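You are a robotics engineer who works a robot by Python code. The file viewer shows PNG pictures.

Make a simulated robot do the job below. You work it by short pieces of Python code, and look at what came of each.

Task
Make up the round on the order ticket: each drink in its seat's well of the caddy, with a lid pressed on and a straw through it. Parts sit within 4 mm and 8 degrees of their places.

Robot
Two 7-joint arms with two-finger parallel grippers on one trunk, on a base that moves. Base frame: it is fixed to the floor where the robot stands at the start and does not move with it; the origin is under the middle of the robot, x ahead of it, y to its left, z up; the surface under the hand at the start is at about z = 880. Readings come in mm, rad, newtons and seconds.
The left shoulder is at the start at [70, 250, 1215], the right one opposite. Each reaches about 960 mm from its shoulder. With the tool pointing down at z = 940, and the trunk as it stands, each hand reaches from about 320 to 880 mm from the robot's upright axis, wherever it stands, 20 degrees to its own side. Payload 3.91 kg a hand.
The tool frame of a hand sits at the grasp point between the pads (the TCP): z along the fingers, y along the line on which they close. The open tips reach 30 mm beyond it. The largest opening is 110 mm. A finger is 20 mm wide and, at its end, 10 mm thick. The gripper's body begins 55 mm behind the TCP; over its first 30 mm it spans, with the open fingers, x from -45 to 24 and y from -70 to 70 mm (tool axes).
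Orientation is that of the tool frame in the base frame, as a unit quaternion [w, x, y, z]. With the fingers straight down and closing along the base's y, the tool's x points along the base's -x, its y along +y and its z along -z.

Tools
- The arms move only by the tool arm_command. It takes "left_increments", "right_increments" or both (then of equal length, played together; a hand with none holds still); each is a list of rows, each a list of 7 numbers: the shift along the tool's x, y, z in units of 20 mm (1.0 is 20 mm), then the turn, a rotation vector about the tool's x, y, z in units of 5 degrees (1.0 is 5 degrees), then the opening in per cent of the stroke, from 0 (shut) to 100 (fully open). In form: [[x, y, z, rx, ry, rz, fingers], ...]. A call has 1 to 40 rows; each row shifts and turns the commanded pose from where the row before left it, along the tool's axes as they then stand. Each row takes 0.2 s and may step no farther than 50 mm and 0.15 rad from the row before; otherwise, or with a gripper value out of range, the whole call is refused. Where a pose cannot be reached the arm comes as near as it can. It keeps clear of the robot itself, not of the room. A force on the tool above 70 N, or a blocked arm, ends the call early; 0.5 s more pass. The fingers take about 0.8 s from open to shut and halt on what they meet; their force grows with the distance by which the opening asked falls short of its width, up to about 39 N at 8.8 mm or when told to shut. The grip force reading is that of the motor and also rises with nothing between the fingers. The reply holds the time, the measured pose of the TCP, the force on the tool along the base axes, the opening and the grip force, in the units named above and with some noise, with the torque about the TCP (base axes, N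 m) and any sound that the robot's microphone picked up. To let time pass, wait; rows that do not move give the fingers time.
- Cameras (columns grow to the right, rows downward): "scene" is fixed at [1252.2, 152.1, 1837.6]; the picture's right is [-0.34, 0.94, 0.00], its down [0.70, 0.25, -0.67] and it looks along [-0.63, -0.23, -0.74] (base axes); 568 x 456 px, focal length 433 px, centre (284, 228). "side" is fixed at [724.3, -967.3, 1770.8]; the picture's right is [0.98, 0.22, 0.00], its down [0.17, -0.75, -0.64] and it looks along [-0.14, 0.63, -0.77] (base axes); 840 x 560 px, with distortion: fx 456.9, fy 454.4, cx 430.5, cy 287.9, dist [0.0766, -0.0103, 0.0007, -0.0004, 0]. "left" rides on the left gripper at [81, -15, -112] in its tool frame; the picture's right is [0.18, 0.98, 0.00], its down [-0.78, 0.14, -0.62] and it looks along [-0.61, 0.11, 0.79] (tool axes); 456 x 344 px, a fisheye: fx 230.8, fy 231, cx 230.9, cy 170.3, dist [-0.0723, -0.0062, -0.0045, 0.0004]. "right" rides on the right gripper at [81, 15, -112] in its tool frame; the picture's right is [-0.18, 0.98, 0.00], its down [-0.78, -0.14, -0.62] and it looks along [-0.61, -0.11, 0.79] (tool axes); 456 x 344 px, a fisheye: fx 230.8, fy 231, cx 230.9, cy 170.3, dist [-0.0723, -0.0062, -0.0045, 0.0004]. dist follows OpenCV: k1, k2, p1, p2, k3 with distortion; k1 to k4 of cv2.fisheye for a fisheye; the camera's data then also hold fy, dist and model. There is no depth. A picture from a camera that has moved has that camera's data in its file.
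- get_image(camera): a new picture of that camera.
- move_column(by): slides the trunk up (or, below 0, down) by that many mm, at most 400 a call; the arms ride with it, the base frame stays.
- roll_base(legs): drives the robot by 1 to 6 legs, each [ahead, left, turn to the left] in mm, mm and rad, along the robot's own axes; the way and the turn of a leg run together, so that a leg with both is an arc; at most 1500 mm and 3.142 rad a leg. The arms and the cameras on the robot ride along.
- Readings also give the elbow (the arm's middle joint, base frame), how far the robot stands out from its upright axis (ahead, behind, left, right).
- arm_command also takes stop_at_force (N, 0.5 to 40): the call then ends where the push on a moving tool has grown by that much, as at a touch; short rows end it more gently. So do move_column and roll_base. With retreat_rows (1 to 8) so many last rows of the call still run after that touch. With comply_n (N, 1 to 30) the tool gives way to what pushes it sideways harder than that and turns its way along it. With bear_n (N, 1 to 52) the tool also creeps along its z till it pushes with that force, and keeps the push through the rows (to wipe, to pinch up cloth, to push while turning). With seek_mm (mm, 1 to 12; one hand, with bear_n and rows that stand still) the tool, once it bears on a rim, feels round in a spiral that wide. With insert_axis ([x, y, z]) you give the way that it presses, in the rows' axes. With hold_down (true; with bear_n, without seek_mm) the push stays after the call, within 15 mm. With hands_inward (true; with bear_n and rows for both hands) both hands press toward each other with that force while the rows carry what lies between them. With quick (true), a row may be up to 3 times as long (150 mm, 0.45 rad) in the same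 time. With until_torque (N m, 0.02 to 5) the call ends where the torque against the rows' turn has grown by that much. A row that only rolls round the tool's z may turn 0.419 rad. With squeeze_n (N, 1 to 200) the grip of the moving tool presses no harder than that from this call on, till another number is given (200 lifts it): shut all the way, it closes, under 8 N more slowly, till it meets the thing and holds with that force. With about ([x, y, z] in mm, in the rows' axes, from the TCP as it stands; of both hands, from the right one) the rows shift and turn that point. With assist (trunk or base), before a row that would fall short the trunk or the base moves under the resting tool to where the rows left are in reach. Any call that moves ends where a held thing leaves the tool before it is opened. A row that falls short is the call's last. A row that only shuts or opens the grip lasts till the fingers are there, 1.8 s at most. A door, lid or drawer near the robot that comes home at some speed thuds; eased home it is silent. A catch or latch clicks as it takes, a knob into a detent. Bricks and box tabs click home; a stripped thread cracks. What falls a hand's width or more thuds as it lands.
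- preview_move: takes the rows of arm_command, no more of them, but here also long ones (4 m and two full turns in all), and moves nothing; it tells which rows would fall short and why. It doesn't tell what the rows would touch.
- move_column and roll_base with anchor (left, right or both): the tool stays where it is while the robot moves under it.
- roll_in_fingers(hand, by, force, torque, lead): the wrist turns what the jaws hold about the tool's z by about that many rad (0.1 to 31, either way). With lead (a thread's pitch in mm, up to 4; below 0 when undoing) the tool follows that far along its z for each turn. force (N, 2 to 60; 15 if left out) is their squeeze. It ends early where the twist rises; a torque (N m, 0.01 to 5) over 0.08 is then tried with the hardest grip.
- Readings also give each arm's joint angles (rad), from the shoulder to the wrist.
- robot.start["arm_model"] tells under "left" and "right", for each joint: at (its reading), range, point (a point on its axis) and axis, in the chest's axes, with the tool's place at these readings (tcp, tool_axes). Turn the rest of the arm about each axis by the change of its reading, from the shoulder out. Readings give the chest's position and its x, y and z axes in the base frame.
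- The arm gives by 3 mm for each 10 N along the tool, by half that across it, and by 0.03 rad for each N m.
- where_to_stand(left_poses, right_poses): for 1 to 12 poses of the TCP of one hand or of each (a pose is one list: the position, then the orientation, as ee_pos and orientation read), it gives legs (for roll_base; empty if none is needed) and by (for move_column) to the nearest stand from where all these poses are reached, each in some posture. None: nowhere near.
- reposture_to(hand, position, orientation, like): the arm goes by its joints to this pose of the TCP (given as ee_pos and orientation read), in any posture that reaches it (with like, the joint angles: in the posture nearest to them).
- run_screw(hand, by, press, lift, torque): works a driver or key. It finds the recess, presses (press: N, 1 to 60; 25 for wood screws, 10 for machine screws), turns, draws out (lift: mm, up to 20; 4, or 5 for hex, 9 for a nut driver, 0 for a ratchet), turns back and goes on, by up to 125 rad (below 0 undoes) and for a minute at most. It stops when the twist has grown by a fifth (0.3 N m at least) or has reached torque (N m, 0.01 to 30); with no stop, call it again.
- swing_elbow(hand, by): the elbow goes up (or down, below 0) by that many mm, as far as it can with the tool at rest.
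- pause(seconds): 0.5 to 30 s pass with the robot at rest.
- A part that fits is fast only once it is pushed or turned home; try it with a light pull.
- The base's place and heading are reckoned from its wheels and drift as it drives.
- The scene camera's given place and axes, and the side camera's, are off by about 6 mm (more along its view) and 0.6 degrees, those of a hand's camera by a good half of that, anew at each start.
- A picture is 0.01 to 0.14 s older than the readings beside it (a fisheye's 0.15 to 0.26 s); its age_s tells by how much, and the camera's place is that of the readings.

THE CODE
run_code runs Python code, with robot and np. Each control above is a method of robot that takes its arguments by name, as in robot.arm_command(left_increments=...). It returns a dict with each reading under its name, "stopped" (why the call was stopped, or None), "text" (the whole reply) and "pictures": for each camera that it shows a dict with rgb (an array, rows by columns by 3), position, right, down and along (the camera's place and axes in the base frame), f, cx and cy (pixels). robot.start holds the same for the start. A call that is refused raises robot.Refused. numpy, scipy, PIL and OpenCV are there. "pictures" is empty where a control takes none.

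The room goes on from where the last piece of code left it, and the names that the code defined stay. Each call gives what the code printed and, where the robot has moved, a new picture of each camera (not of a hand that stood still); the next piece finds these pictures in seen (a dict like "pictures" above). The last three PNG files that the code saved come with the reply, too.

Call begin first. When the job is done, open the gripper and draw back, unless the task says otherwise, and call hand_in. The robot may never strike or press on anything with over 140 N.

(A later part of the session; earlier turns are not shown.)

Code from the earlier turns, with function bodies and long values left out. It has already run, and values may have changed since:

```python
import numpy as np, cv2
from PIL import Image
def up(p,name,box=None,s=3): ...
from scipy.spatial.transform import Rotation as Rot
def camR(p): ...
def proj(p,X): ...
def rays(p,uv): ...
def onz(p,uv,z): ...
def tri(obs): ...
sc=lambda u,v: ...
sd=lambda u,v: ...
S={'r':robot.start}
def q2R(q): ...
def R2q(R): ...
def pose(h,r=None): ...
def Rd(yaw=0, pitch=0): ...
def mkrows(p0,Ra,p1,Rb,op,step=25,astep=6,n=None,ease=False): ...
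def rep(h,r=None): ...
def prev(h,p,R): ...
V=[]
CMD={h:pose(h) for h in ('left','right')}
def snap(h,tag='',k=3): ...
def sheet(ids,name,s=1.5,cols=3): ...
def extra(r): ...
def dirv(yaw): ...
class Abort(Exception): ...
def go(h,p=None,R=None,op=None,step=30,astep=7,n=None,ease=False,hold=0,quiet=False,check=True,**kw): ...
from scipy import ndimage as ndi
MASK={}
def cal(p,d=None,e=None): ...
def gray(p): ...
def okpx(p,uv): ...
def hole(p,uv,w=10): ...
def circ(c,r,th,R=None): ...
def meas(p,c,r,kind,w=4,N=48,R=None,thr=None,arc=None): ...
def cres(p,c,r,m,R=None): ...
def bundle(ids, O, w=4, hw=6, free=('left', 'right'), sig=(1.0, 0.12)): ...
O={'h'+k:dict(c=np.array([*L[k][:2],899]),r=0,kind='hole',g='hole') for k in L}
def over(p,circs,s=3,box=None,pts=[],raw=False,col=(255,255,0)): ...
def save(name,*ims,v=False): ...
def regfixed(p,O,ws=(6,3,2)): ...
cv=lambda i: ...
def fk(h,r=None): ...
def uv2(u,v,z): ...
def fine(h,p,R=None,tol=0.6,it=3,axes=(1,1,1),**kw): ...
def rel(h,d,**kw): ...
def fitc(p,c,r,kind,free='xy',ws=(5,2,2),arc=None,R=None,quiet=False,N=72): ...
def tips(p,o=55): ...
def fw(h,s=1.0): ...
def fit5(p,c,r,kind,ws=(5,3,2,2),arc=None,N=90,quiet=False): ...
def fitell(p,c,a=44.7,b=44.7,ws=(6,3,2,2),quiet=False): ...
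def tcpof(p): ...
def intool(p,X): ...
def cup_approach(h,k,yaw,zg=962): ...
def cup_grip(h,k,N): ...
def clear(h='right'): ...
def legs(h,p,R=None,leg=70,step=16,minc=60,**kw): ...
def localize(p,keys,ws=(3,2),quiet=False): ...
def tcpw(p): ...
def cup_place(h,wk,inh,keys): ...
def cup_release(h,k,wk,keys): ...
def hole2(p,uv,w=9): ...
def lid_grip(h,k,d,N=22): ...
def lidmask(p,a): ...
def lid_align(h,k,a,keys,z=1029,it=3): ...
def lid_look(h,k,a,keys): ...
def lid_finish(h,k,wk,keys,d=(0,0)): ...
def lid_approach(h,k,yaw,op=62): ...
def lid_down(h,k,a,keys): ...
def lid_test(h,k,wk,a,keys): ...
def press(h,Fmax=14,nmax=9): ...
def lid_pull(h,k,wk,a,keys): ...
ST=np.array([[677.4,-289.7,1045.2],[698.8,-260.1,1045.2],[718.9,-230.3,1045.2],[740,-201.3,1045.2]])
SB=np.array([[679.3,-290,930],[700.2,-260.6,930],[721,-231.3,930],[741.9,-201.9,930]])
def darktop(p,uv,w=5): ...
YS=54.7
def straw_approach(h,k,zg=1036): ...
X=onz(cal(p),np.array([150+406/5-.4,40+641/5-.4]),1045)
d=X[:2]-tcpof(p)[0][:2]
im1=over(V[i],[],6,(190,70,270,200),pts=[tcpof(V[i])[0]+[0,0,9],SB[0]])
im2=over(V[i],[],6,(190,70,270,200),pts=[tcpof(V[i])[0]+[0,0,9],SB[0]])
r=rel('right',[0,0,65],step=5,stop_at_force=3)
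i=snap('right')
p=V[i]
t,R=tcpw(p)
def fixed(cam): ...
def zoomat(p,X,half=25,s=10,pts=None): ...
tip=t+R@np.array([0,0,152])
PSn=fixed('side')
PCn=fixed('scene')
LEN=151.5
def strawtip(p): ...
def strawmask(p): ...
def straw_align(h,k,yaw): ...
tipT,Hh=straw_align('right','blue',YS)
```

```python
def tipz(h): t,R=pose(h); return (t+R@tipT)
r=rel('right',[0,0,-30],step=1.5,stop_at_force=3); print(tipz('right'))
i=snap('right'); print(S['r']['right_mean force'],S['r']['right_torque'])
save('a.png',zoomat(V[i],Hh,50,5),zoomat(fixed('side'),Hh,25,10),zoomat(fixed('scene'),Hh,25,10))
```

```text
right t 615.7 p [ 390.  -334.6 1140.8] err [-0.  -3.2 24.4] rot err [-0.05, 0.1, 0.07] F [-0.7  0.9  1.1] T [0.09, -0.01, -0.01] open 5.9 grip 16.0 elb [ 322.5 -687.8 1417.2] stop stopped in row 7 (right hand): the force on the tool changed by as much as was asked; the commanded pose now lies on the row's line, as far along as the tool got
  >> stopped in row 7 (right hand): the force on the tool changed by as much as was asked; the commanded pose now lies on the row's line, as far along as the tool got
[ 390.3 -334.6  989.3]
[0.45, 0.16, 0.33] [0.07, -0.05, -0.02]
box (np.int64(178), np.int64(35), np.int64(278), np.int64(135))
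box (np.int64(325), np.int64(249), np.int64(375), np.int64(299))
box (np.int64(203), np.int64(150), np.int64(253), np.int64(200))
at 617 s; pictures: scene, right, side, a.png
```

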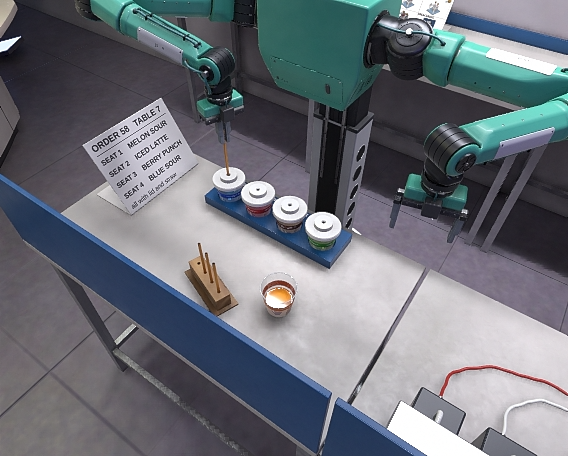

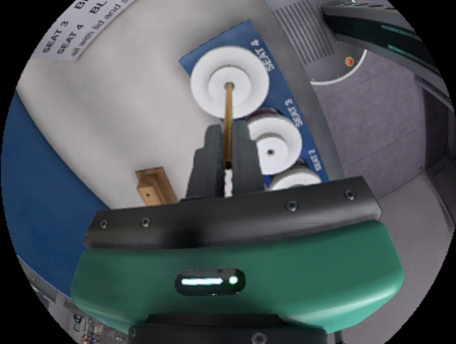

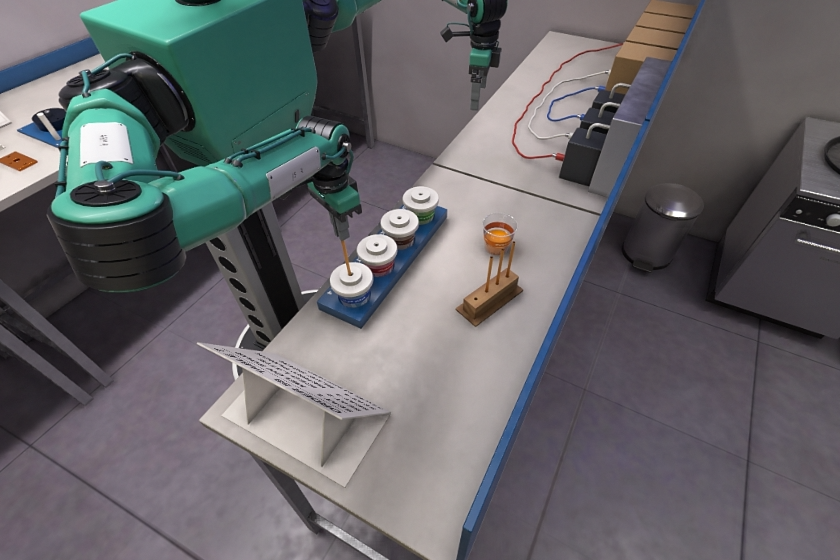

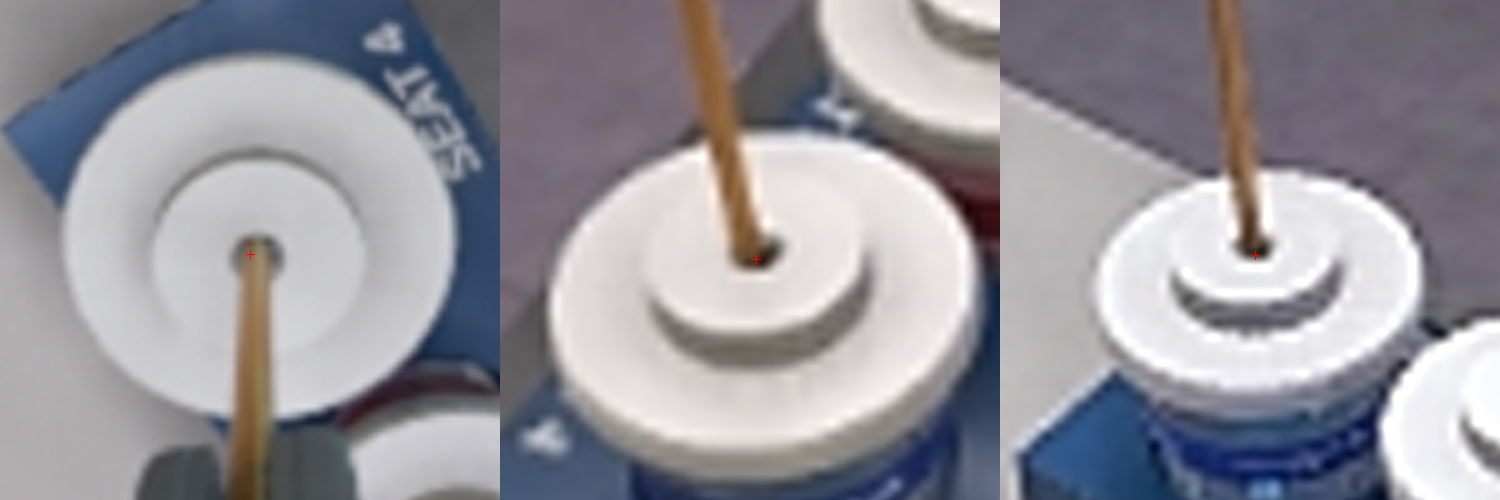

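```python
def tipoff(h,k,show=False):
    i=snap(h); p=V[i]; strawmask(p); localize(p,['top_'+k],quiet=True); t,R=tcpw(p); tp=t+R@tipT; print('  tip',tp,'off',tp[:2]-Hh[:2],'F',S['r'][h+'_mean force'],'T',S['r'][h+'_torque']); return tp,p
tp,p=tipoff('right','blue'); print(strawtip(p)); ims=[zoomat(p,Hh,20,10,pts=[Hh,tp])]
rel('right',[0,0,1.5],n=1,hold=1,quiet=True); tp,p=tipoff('right','blue')
for n_ in range(3):
    d=Hh[:2]-tp[:2]
    if np.linalg.norm(d)<0.6: break
    rel('right',[*(d*0.8),0],n=1,hold=1,quiet=True); tp,p=tipoff('right','blue')
ims.append(zoomat(p,Hh,20,10,pts=[Hh,tp]))
r=rel('right',[0,0,-20],step=1,stop_at_force=3); tp,p=tipoff('right','blue'); ims.append(zoomat(p,Hh,20,10,pts=[Hh,tp]))
ims.append(zoomat(fixed('side'),Hh,20,10)); save('a.png',*ims)
```

```text
tip [ 391.2 -332.6  987.4] off [ 0.2 -0.2] F [0.17, -0.05, 0.09] T [0.1, 0.0, 0.01]
(array([ -0.1,  -0.2, 151.5]), array([228.7,  85.1]))
box (np.int64(209), np.int64(65), np.int64(249), np.int64(105))
  tip [ 391.1 -332.8  989.2] off [ 0.1 -0.4] F [-0.43, 0.08, 0.1] T [0.0, -0.03, -0.03]
box (np.int64(209), np.int64(65), np.int64(249), np.int64(105))
right t 620.8 p [ 390.  -332.3 1139.1] err [ 0.   2.3 16.8] rot err [-0.1, -0.05, 0.0] F [-0.3 -0.6  0.3] T [0.02, -0.03, -0.01] open 5.9 grip 16.5 elb [ 320.  -686.3 1419.1] stop stopped in row 5 (right hand): the force on the tool changed by as much as was asked; the commanded pose now lies on the row's line, as far along as the tool got
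  >> stopped in row 5 (right hand): the force on the tool changed by as much as was asked; the commanded pose now lies on the row's line, as far along as the tool got
  tip [ 391.  -332.2  987.4] off [0.1 0.2] F [0.1, -0.13, 0.05] T [0.01, -0.04, 0.01]
box (np.int64(209), np.int64(65), np.int64(249), np.int64(105))
box (np.int64(330), np.int64(254), np.int64(370), np.int64(294))
at 622 s; pictures: scene, side, a.png
```

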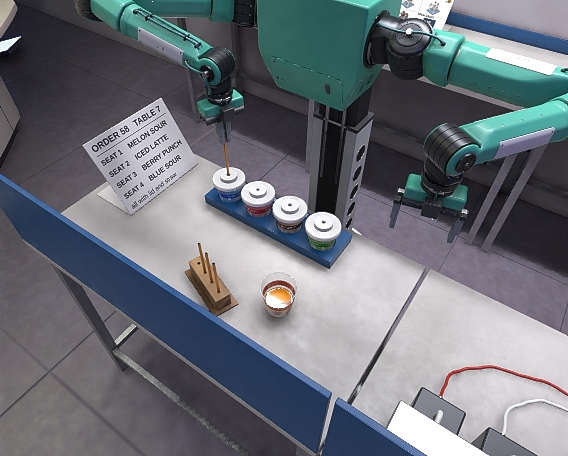

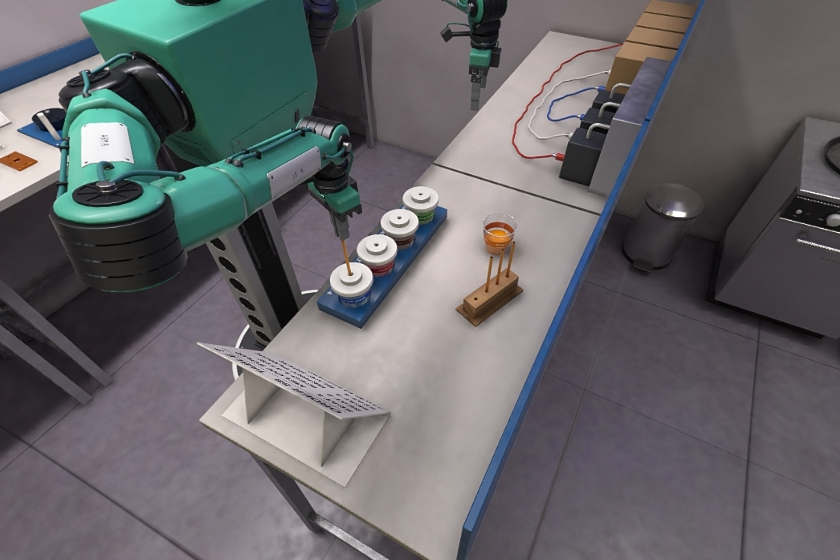

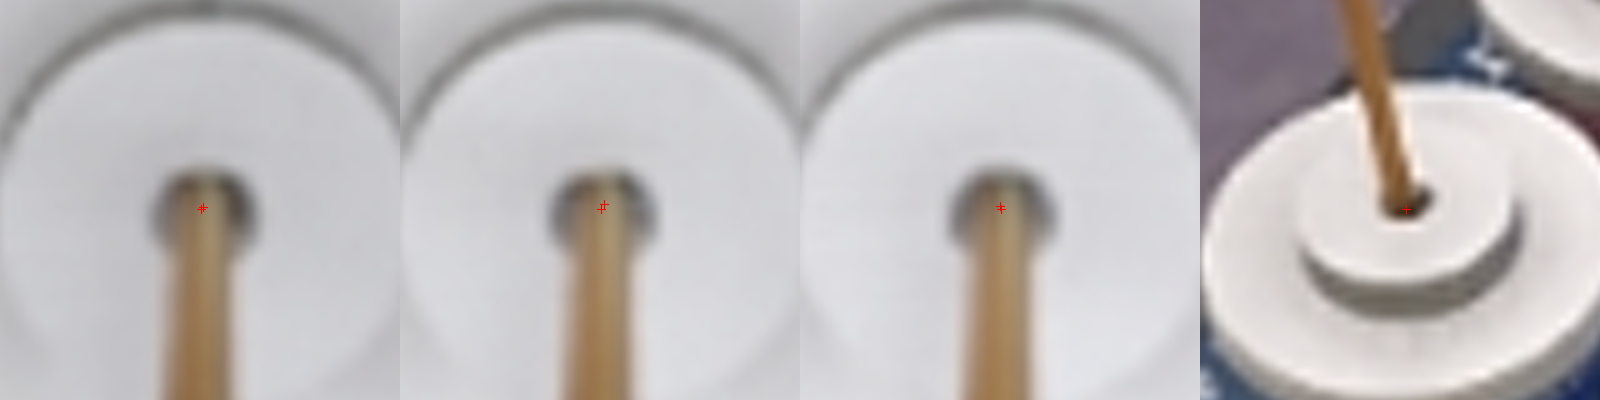

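```python
rel('right',[0,0,1.5],n=1,hold=1,quiet=True); rel('right',dirv(YS)*1.2,n=1,hold=1,quiet=True); tp,p=tipoff('right','blue'); ims=[zoomat(p,Hh,20,10,pts=[Hh,tp])]
for k_ in range(9):
    r=rel('right',[0,0,-1],n=1,hold=3,quiet=True); F=np.array(r['right_mean force']); print(tipz('right'),F,r['right_torque'],[l for l in r['text'].split('\n') if 'heard' in l])
    if F[2]>6: break
tp,p=tipoff('right','blue'); ims.append(zoomat(p,Hh,20,10,pts=[Hh,tp]))
ims.append(zoomat(fixed('side'),Hh,20,10)); save('a.png',*ims)
```

```text
tip [ 392.1 -332.2  987.3] off [1.2 0.2] F [-0.01, -0.36, -0.48] T [0.01, -0.02, 0.02]
box (np.int64(209), np.int64(65), np.int64(249), np.int64(105))
[ 390.1 -332.3  987.7] [-0.1  0.3 -0.2] [0.0, -0.03, 0.01] []
[ 391.6 -332.8  986.6] [-0.1 -0.1 -0.1] [0.01, 0.01, 0.01] []
[ 390.8 -332.8  987.4] [ 0.1 -0.  -0.1] [0.06, -0.05, 0.0] []
[ 391.6 -332.3  984.8] [ 0.2  0.3 -0.3] [0.04, -0.01, 0.01] []
[ 390.  -332.2  983.4] [ 0.  -0.  -0.1] [-0.01, -0.04, -0.02] []
[ 389.7 -332.4  982.9] [ 0.  -0.  -0.4] [0.02, -0.03, -0.01] []
[ 390.9 -331.7  983.4] [0.2 0.2 0.3] [-0.01, 0.04, -0.01] []
[ 391.2 -331.5  980. ] [-0.   0.3  0.1] [0.05, -0.02, 0.0] []
[ 390.3 -332.3  980.7] [-0.3  0.6  0.3] [0.02, -0.04, 0.01] []
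  tip [ 391.9 -332.1  979.9] off [0.9 0.3] F [-0.3, -0.02, -0.23] T [0.02, -0.01, 0.0]
box (np.int64(209), np.int64(66), np.int64(249), np.int64(106))
box (np.int64(330), np.int64(254), np.int64(370), np.int64(294))
at 633 s; pictures: scene, right, side, a.png
```

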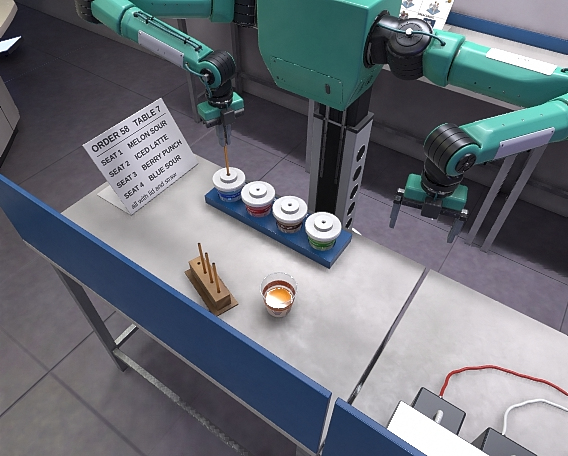

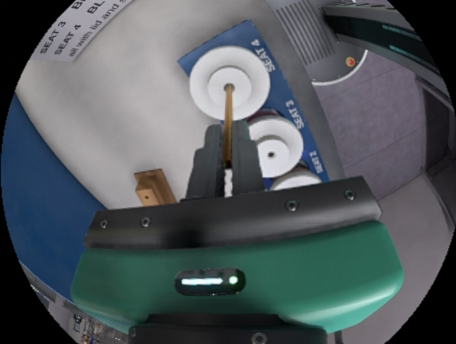

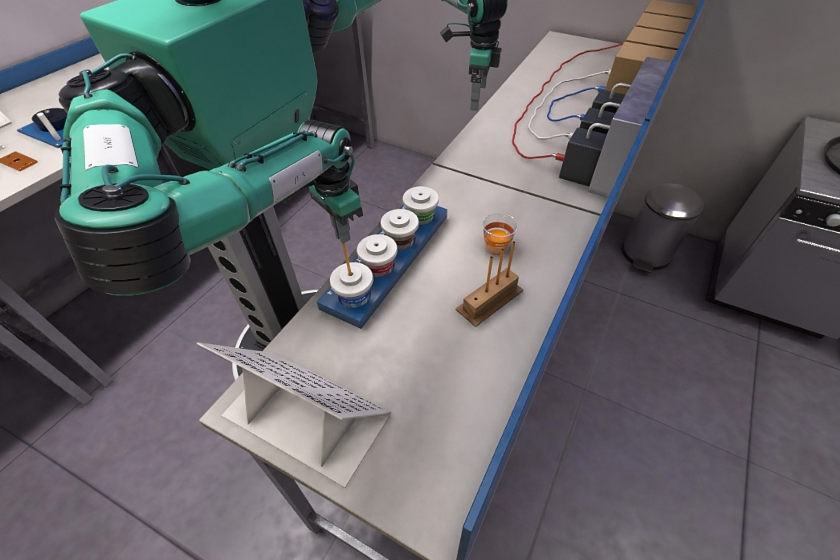

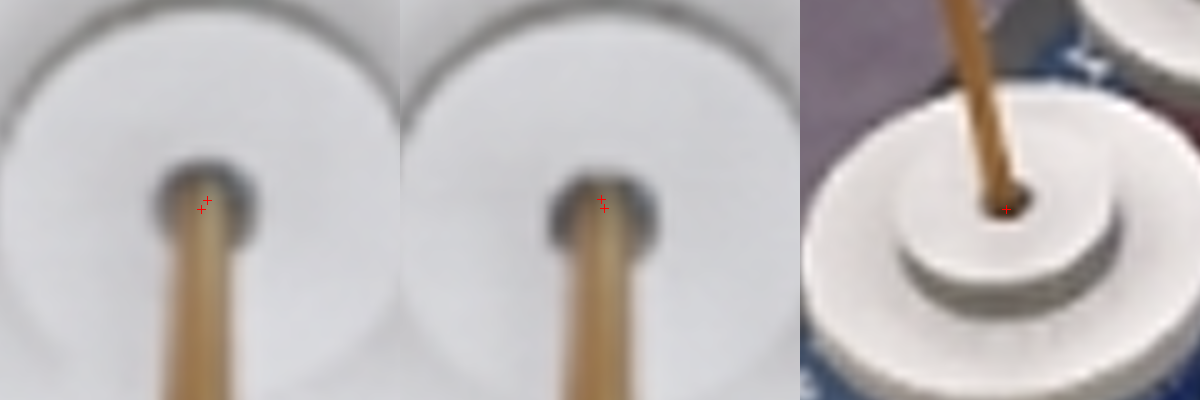

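```python
r=rel('right',[0,0,-78],step=4,stop_at_force=3); print(tipz('right'))
if not r['stopped']:
    r=rel('right',[0,0,-20],step=1,stop_at_force=2.5); print(tipz('right'))
tp,p=tipoff('right','blue'); print(clear())
save('a.png',zoomat(p,Hh,60,4),zoomat(fixed('side'),Hh,40,6),zoomat(fixed('scene'),Hh,40,6))
```

```text
right t 637.7 p [ 390.3 -331.3 1053.5] err [-0.4  0.  -0.1] rot err [0.0, 0.0, 0.0] F [ 0.6 -0.5  0. ] T [0.03, -0.03, 0.01] open 5.9 grip 15.3 elb [ 341.2 -678.6 1366.5] stop None
[ 390.8 -331.5  902. ]
right t 640.9 p [ 389.9 -331.7 1043.4] err [-0.8 -0.4  9.8] rot err [0.0, 0.0, 0.0] F [1.4 0.8 1. ] T [0.01, -0.09, 0.0] open 5.9 grip 15.8 elb [ 339.4 -676.3 1360.7] stop stopped in row 13 (right hand): the force on the tool changed by as much as was asked; the commanded pose now lies on the row's line, as far along as the tool got
  >> stopped in row 13 (right hand): the force on the tool changed by as much as was asked; the commanded pose now lies on the row's line, as far along as the tool got
[ 390.4 -331.9  891.9]
  tip [ 392.7 -331.   891.2] off [1.8 1.4] F [0.15, 0.07, 0.78] T [-0.01, -0.04, -0.01]
[198.7 182.4 214.4]
box (np.int64(168), np.int64(56), np.int64(288), np.int64(176))
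box (np.int64(310), np.int64(234), np.int64(390), np.int64(314))
box (np.int64(188), np.int64(135), np.int64(268), np.int64(215))
at 642 s; pictures: scene, right, side, a.png
```

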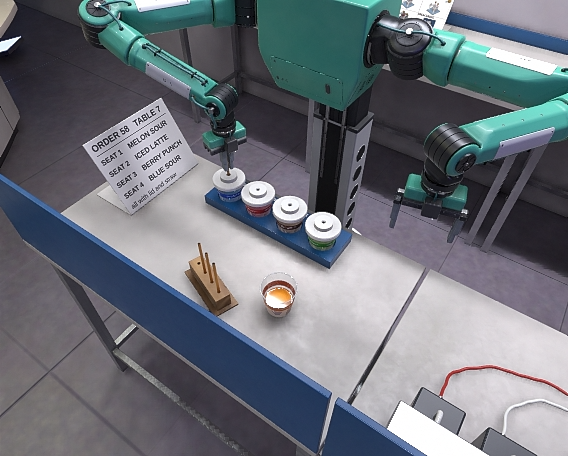

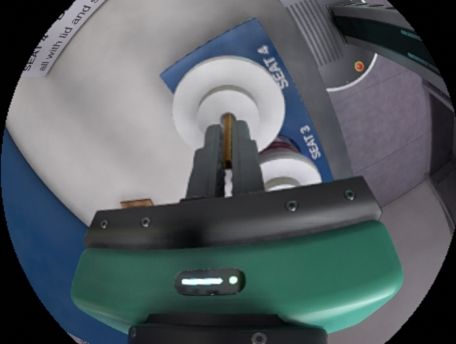

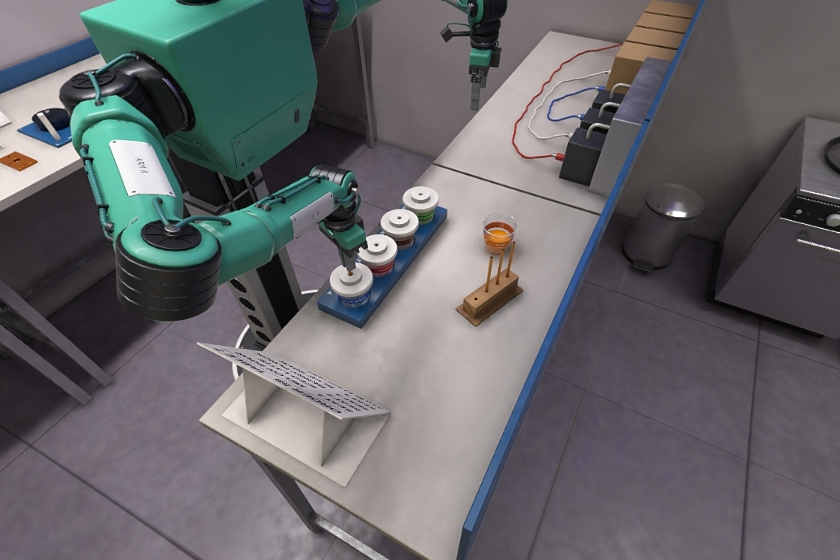

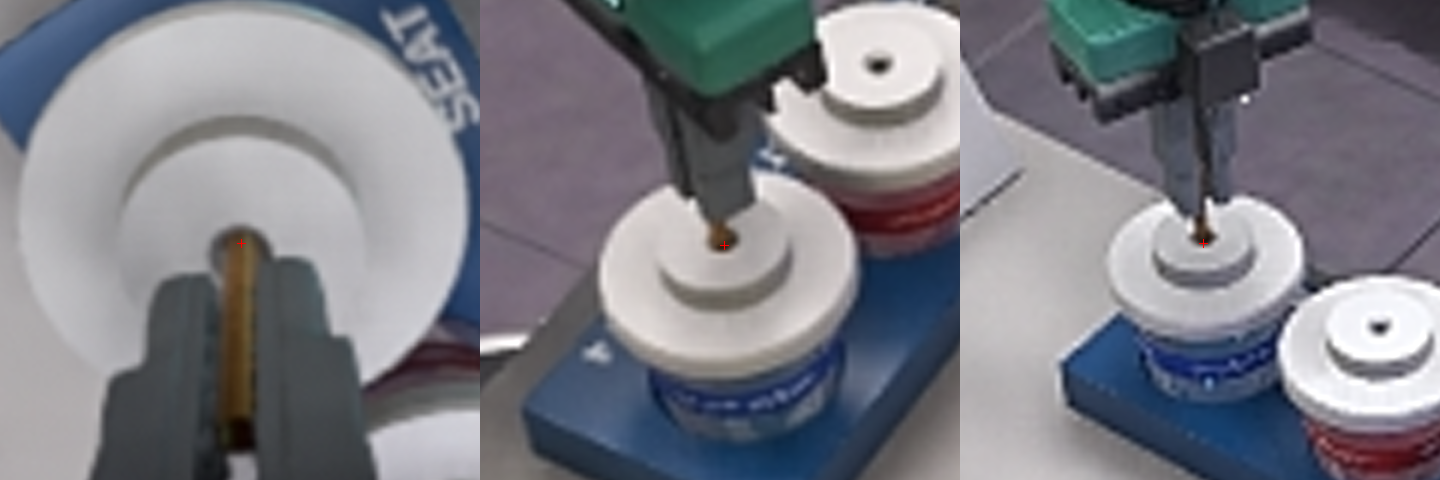

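```python
def straw_release(h,k):
    go(h,op=40,n=1,hold=3,quiet=True); rel(h,[0,0,65],step=12,ease=True,quiet=True)
    i=snap(h); p=V[i]; localize(p,['top_'+k],quiet=True); c=O['top_'+k]['c']
    save('b.png',over(p,[([c[0],c[1],1051],3),([c[0],c[1],988.6],3)],4,(130,20,330,200)))
    rel(h,[0,0,25],quiet=True)
straw_release('right','blue')
def darktop(p,uv,w=5):
    g=ndi.gaussian_filter(p['rgb'].astype(np.float32).mean(2),1.2); u,v=np.round(uv).astype(int); s=g[v-w:v+w+1,u-w:u+w+1]
    a,b=np.unravel_index(s.argmin(),s.shape); a+=v-w; b+=u-w; s=g[a-3:a+4,b-3:b+4]
    t=np.clip(s.min()+0.6*(np.percentile(s,60)-s.min())-s,0,None); yy,xx=np.mgrid[-3:4,-3:4]
    return np.array([b+(t*xx).sum()/t.sum(),a+(t*yy).sum()/t.sum()])
go('right',[ST[1][0],ST[1][1],1130],Rd(YS),quiet=True)
i,d=straw_approach('right',1)
```

```text
fine right at [ 700.6 -261.6 1095. ] off [ 1.  -0.4  0. ] tilt [0.25, 0.51] F [ 0.3 -0.8  0.2]
  top [ 697.5 -258.8 1045. ] offset [-2.4  2.2]
right t 655.9 p [ 697.1 -261.  1036. ] err [ 0.4  0.4 -0.2] rot err [0.21, -0.15, 0.11] F [-0.8 -0.1  0.1] T [-0.01, 0.02, -0.03] open 44.0 grip 0.1 elb [ 437.3 -513.4 1335.1] stop None
  top [ 698.6 -258.7 1045. ] in tool [-2.9  0.  -9.4]
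at 657 s; pictures: scene, right, side, b.png, a.png
```

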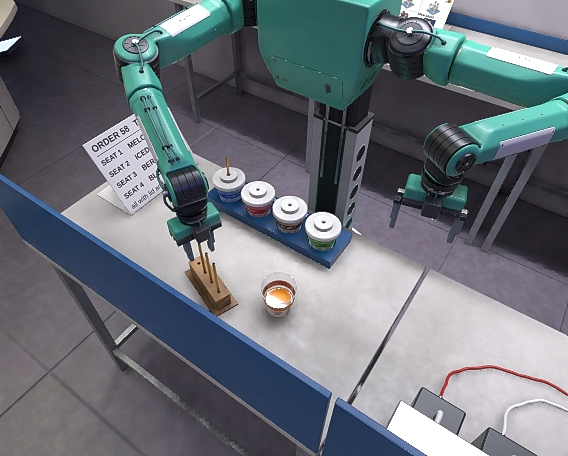

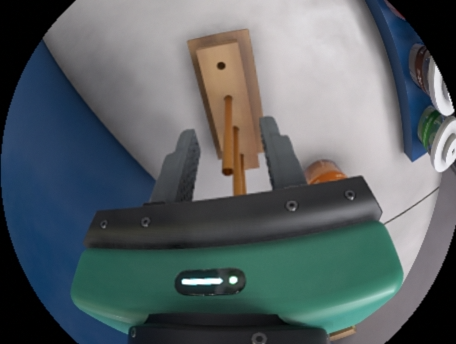

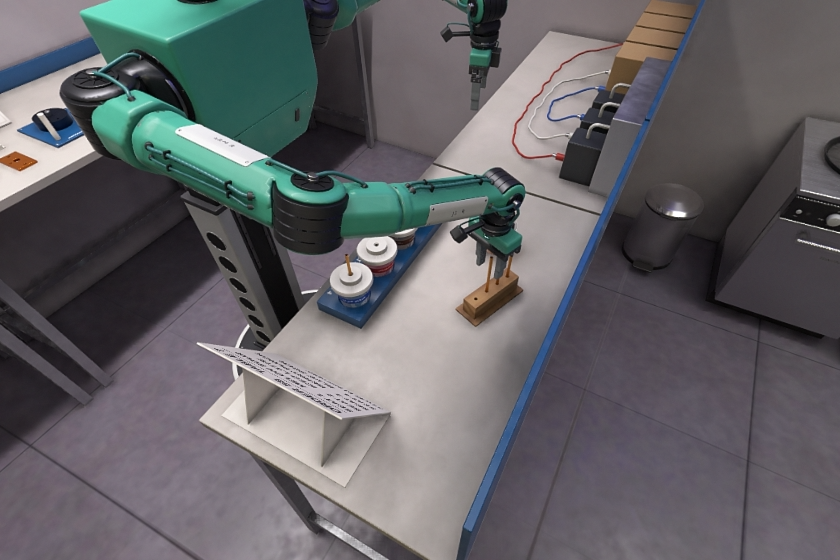

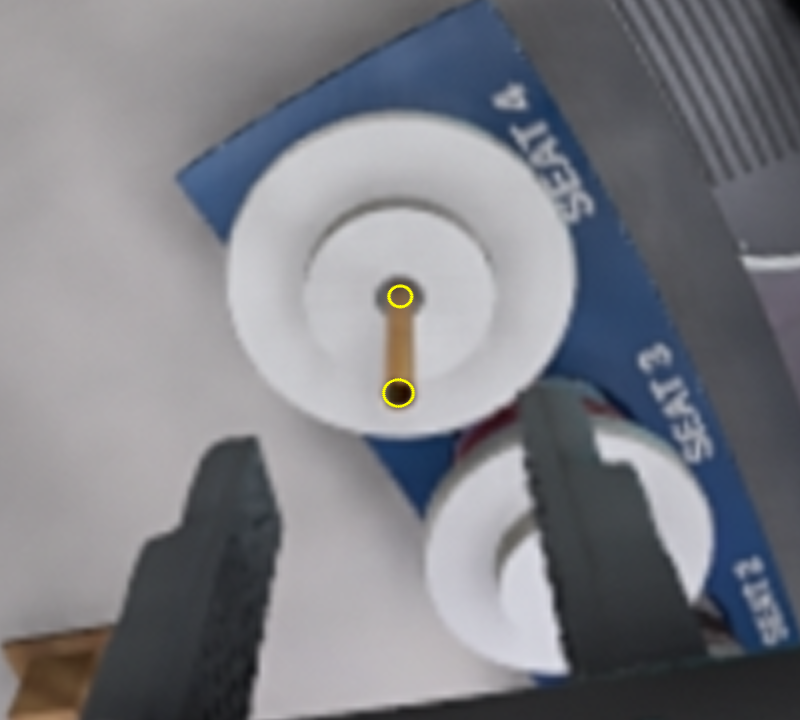

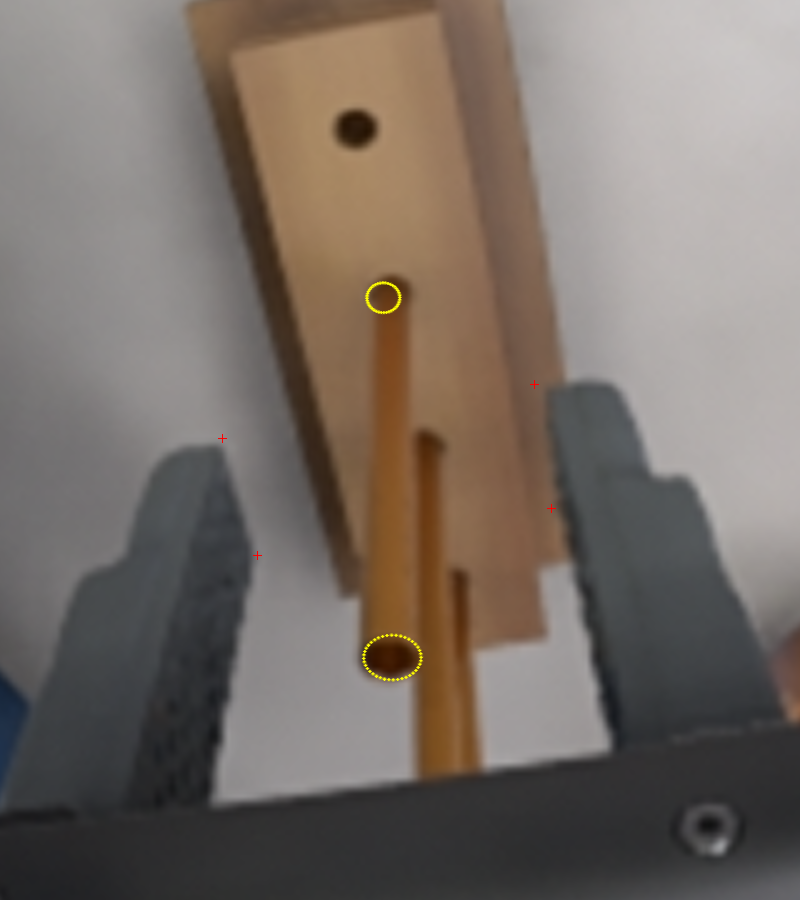

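```python
_strawtip=strawtip
def strawtip(p):
    X,uv=_strawtip(p); return X+[1.1,0,0],uv
def straw_take(h,d):
    rel(h,[d[0]*0.8,d[1]*0.8,0],n=1,hold=1,op=14,quiet=True)
    go(h,op=3,n=1,hold=4,squeeze_n=10); robot.pause(seconds=0.5)
    if not 4<S['r'][h+'_opening']<8: raise Abort('grip')
    global LEN
    LEN=151.5+(pose(h)[0][2]-1037.3); print('LEN',LEN)
    r=rel(h,[0,0,65],step=5,stop_at_force=3)
    if r['stopped']: raise Abort('stuck')
    rel(h,[0,0,120],step=28,ease=True,quiet=True)
straw_take('right',d)
tipT,Hh=straw_align('right','pink',YS); print(clear())
```

```text
right t 660.6 p [ 699.4 -260.2 1034.2] err [ 1.4 -0.6 -2. ] rot err [0.05, -0.1, 0.01] F [-0.9  0.   0.3] T [0.01, -0.04, 0.02] open 6.2 grip 12.5 elb [ 440.6 -513.3 1331.6] stop None
LEN 148.4000000000001
right t 664.2 p [ 698.1 -260.4 1099.5] err [ 0.1 -0.8 -1.7] rot err [0.15, -0.05, 0.16] F [ 0.4 -0.2 -0.7] T [-0.02, 0.01, 0.02] open 6.2 grip 11.7 elb [ 438.4 -520.5 1361.7] stop None
tip in tool [  1.9  -0.1 148.4] hole [ 418.7 -226.7  986.8] map [ 418.5 -226.5  976.6]
box (np.int64(197), np.int64(44), np.int64(257), np.int64(104))
  tip off [6.5 9.  4. ]
  tip off [ 0.5  0.1 -0.1]
box (np.int64(199), np.int64(52), np.int64(259), np.int64(112))
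box (np.int64(361), np.int64(230), np.int64(391), np.int64(260))
box (np.int64(242), np.int64(175), np.int64(272), np.int64(205))
[264.7 278.  358.9]
at 674 s; pictures: scene, right, side, a.png
```

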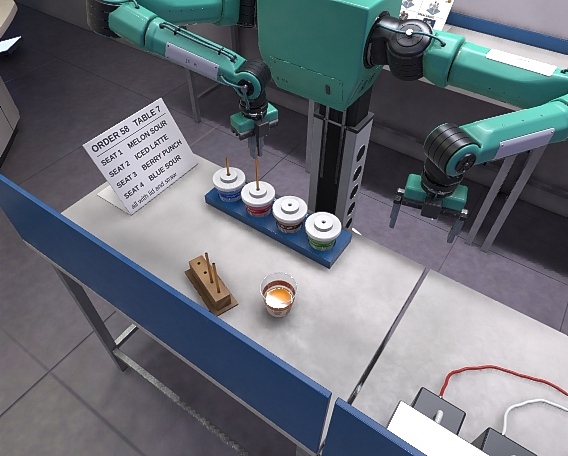

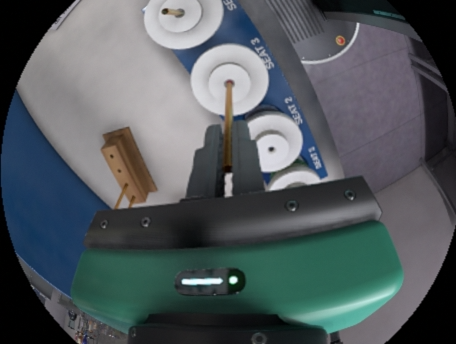

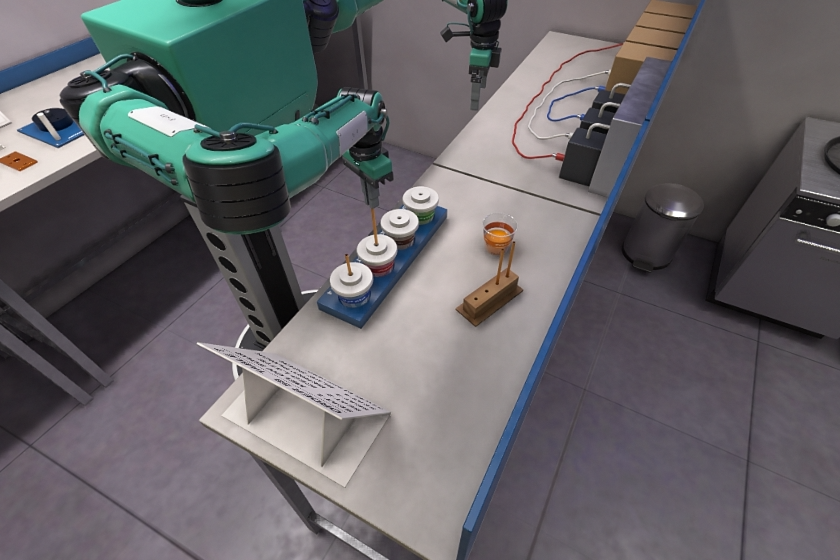

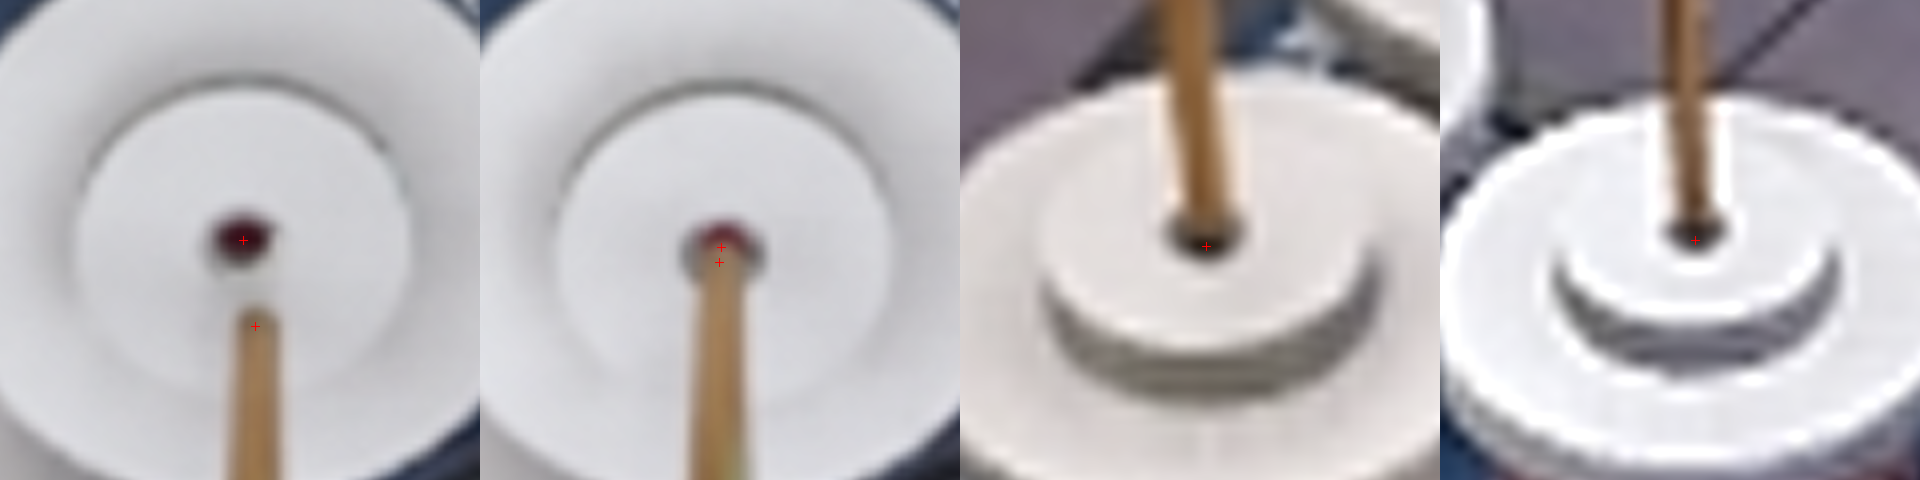

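```python
def straw_upright(h,k):
    p=V[-1]; t,R=tcpof(p); q=cal(p); zt=LEN-160
    uv=darktop(p,proj(q,t+R@np.array([-1,0,zt]))[0],5); dr=R.T@rays(q,uv)[0]; o=R.T@(q['position']-t); top=o+dr*(zt-o[2])/dr[2]; top[1]=tipT[1]*0
    ax=tipT-top; ax/=np.linalg.norm(ax); aw=pose(h)[1]@ax; rv=np.cross(aw,[0,0,-1]); print('top in tool',top,'lean deg',np.round(np.degrees(rv),2).tolist())
    if np.linalg.norm(rv)>np.radians(4): raise Abort('lean')
    if np.linalg.norm(rv)>np.radians(0.4):
        p0,Ra=CMD[h]; Rb=Rot.from_rotvec(rv).as_matrix()@Ra; go(h,p0+Ra@tipT-Rb@tipT,Rb,n=3,hold=1,quiet=True)
def straw_insert(h,k):
    tp,p=tipoff(h,k)
    for tries in range(4):
        for n_ in range(4):
            d=np.array([*(Hh[:2]-tp[:2]),990.5-tp[2]])
            if np.linalg.norm(d[:2])<0.6 and abs(d[2])<1.5: break
            rel(h,d*0.8,n=1,hold=1,quiet=True); tp,p=tipoff(h,k)
        im=zoomat(p,Hh,20,10,pts=[Hh,tp])
        r=rel(h,[0,0,-18],step=1,stop_at_force=3,quiet=True); tp,p=tipoff(h,k)
        save('a.png',im,zoomat(p,Hh,20,10,pts=[Hh,tp]),zoomat(fixed('side'),Hh,20,10))
        if not r['stopped']: break
        raise Abort('caught at the mouth')
    r=rel(h,[0,0,900-tp[2]],step=4,stop_at_force=3); print(tipz(h))
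    if r['stopped']: raise Abort('early stop')
    r=rel(h,[0,0,-16],step=1,stop_at_force=2.5,quiet=True); tp,p=tipoff(h,k)
    if not r['stopped']: raise Abort('no bottom')
straw_upright('right','pink'); straw_insert('right','pink')
```

```text
top in tool [  0.7  -0.  -11.6] lean deg [0.4, -0.32, 0.0]
  tip [ 419.8 -227.3  992.5] off [ 1.1 -0.6] F [-0.37, -0.41, -0.19] T [-0.01, -0.04, -0.02]
  tip [ 418.6 -226.1  993.1] off [-0.   0.6] F [-0.08, 0.33, -0.14] T [0.0, 0.03, 0.02]
  tip [ 419.5 -227.7  989. ] off [ 0.8 -0.9] F [-0.07, -0.26, -0.37] T [0.01, -0.01, -0.02]
  tip [ 418.4 -226.5  991.7] off [-0.2  0.2] F [0.35, -0.08, 0.21] T [0.04, 0.0, -0.04]
box (np.int64(208), np.int64(63), np.int64(248), np.int64(103))
  tip [ 418.6 -226.3  974.1] off [-0.   0.5] F [0.03, -0.34, 0.18] T [-0.01, 0.02, 0.01]
box (np.int64(208), np.int64(67), np.int64(248), np.int64(107))
box (np.int64(356), np.int64(225), np.int64(396), np.int64(265))
right t 690.7 p [ 419.4 -223.2 1046.4] err [ 1.7  1.3 -1.9] rot err [0.22, -0.13, 0.07] F [-0.4 -0.9 -0.2] T [-0.02, 0.0, -0.03] open 6.2 grip 11.8 elb [ 414.1 -573.8 1372. ] stop None
[ 419.5 -223.2  898. ]
right t 693.1 p [ 419.1 -223.7 1042.2] err [1.4 0.8 9.9] rot err [0.17, -0.03, 0.07] F [-0.3  0.  -0.8] T [-0.06, -0.02, -0.04] open 6.2 grip 12.1 elb [ 414.4 -573.5 1364.3] stop stopped in row 10 (right hand): the force on the tool changed by as much as was asked; the commanded pose now lies on the row's line, as far along as the tool got
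  >> stopped in row 10 (right hand): the force on the tool changed by as much as was asked; the commanded pose now lies on the row's line, as far along as the tool got
  tip [ 418.5 -226.   892.3] off [-0.2  0.7] F [0.1, -0.09, -0.56] T [-0.01, 0.02, 0.02]
at 694 s; pictures: scene, right, side, a.png
```

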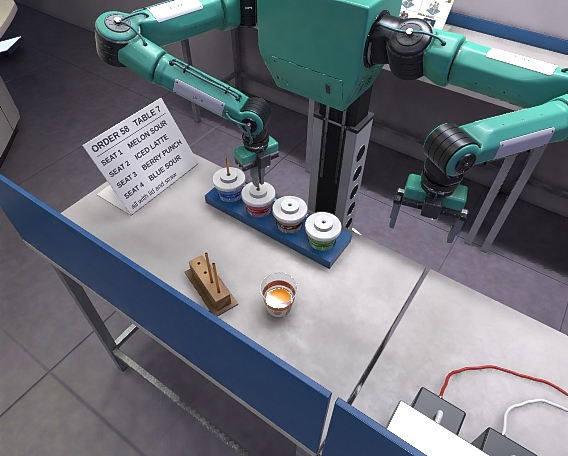

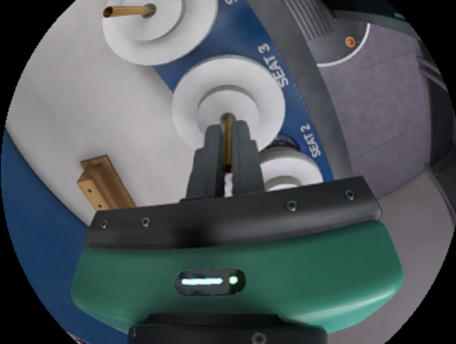

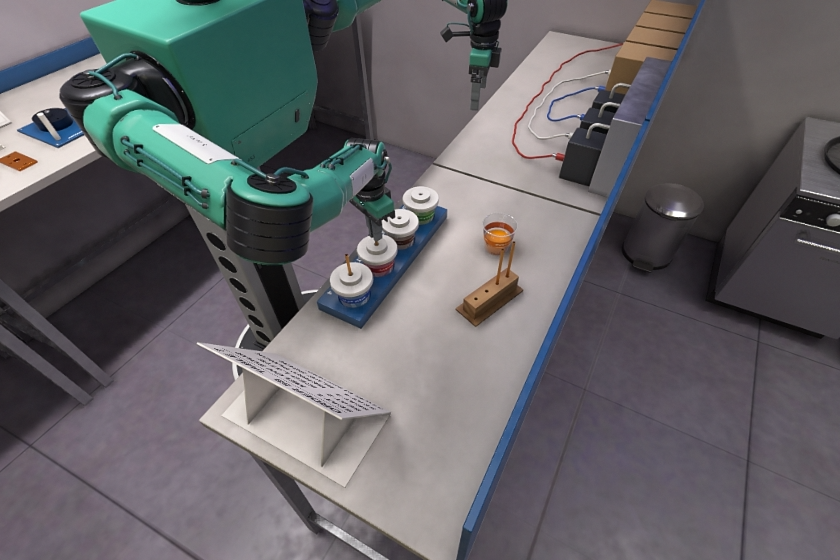

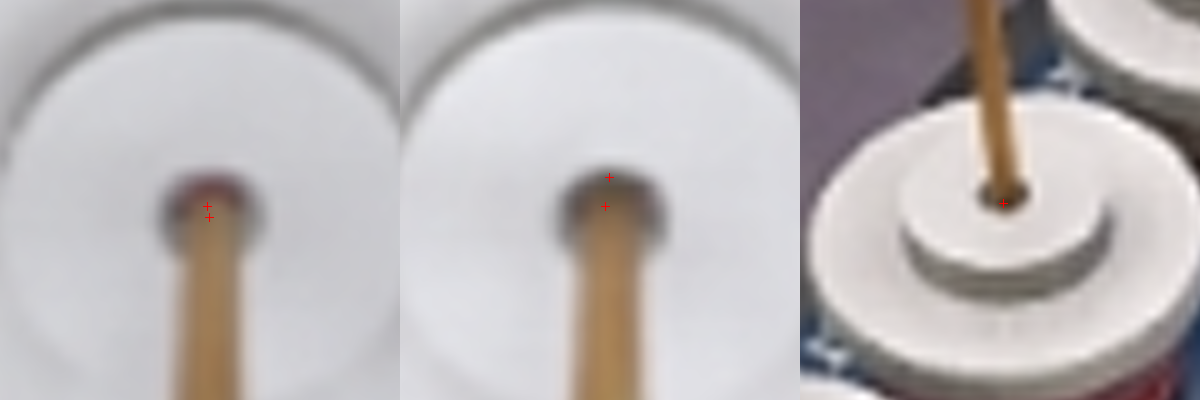

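```python
straw_release('right','pink')
go('right',[ST[2][0],ST[2][1],1130],Rd(YS),quiet=True)
i,d=straw_approach('right',2); Image.open('a.png').save('c.png')
if np.linalg.norm(d)>4.5: raise Abort('check')
straw_take('right',d)
tipT,Hh=straw_align('right','latte',YS); print(clear())
```

```text
fine right at [ 719.2 -231.7 1095.1] off [-1.1 -0.2  0.1] tilt [-0.21, 0.41] F [ 0.5 -0.2  0.5]
  top [ 720.3 -229.8 1045. ] offset [-0.1  0.6]
right t 707.6 p [ 719.9 -228.8 1034.8] err [ 0.6 -0.2  0.7] rot err [0.21, -0.15, 0.16] F [-0.2 -0.5  0.2] T [0.0, 0.01, -0.01] open 44.4 grip 0.0 elb [ 449.9 -469.5 1327.8] stop None
  top [ 720.7 -230.1 1045. ] in tool [  0.2  -0.5 -10.8]
right t 712.5 p [ 719.5 -228.2 1034.7] err [-0.1  0.8  0.6] rot err [-0.2, -0.11, 0.16] F [1.5 0.9 0.4] T [0.01, -0.06, -0.03] open 6.2 grip 12.1 elb [ 449.3 -471.  1327.7] stop None
LEN 148.9000000000001
right t 716.0 p [ 721.1 -230.8 1097.8] err [ 1.5 -1.8 -1.3] rot err [-0.2, -0.11, 0.16] F [-0.4  0.3 -0.4] T [0.02, 0.02, 0.01] open 6.2 grip 11.7 elb [ 446.4 -479.  1363.4] stop None
tip in tool [  0.4  -0.2 148.9] hole [ 445.5 -118.9  986.8] map [ 445.4 -119.2  976.6]
box (np.int64(198), np.int64(43), np.int64(258), np.int64(103))
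  tip off [8.4 9.2 4.1]
  tip off [-0.1  2.1 -1.5]
  tip off [ 0.3 -0.3 -0.7]
box (np.int64(199), np.int64(54), np.int64(259), np.int64(114))
box (np.int64(384), np.int64(203), np.int64(414), np.int64(233))
box (np.int64(275), np.int64(190), np.int64(305), np.int64(220))
[295.3 328.2 454.6]
at 728 s; pictures: scene, right, side, b.png, c.png, a.png
```

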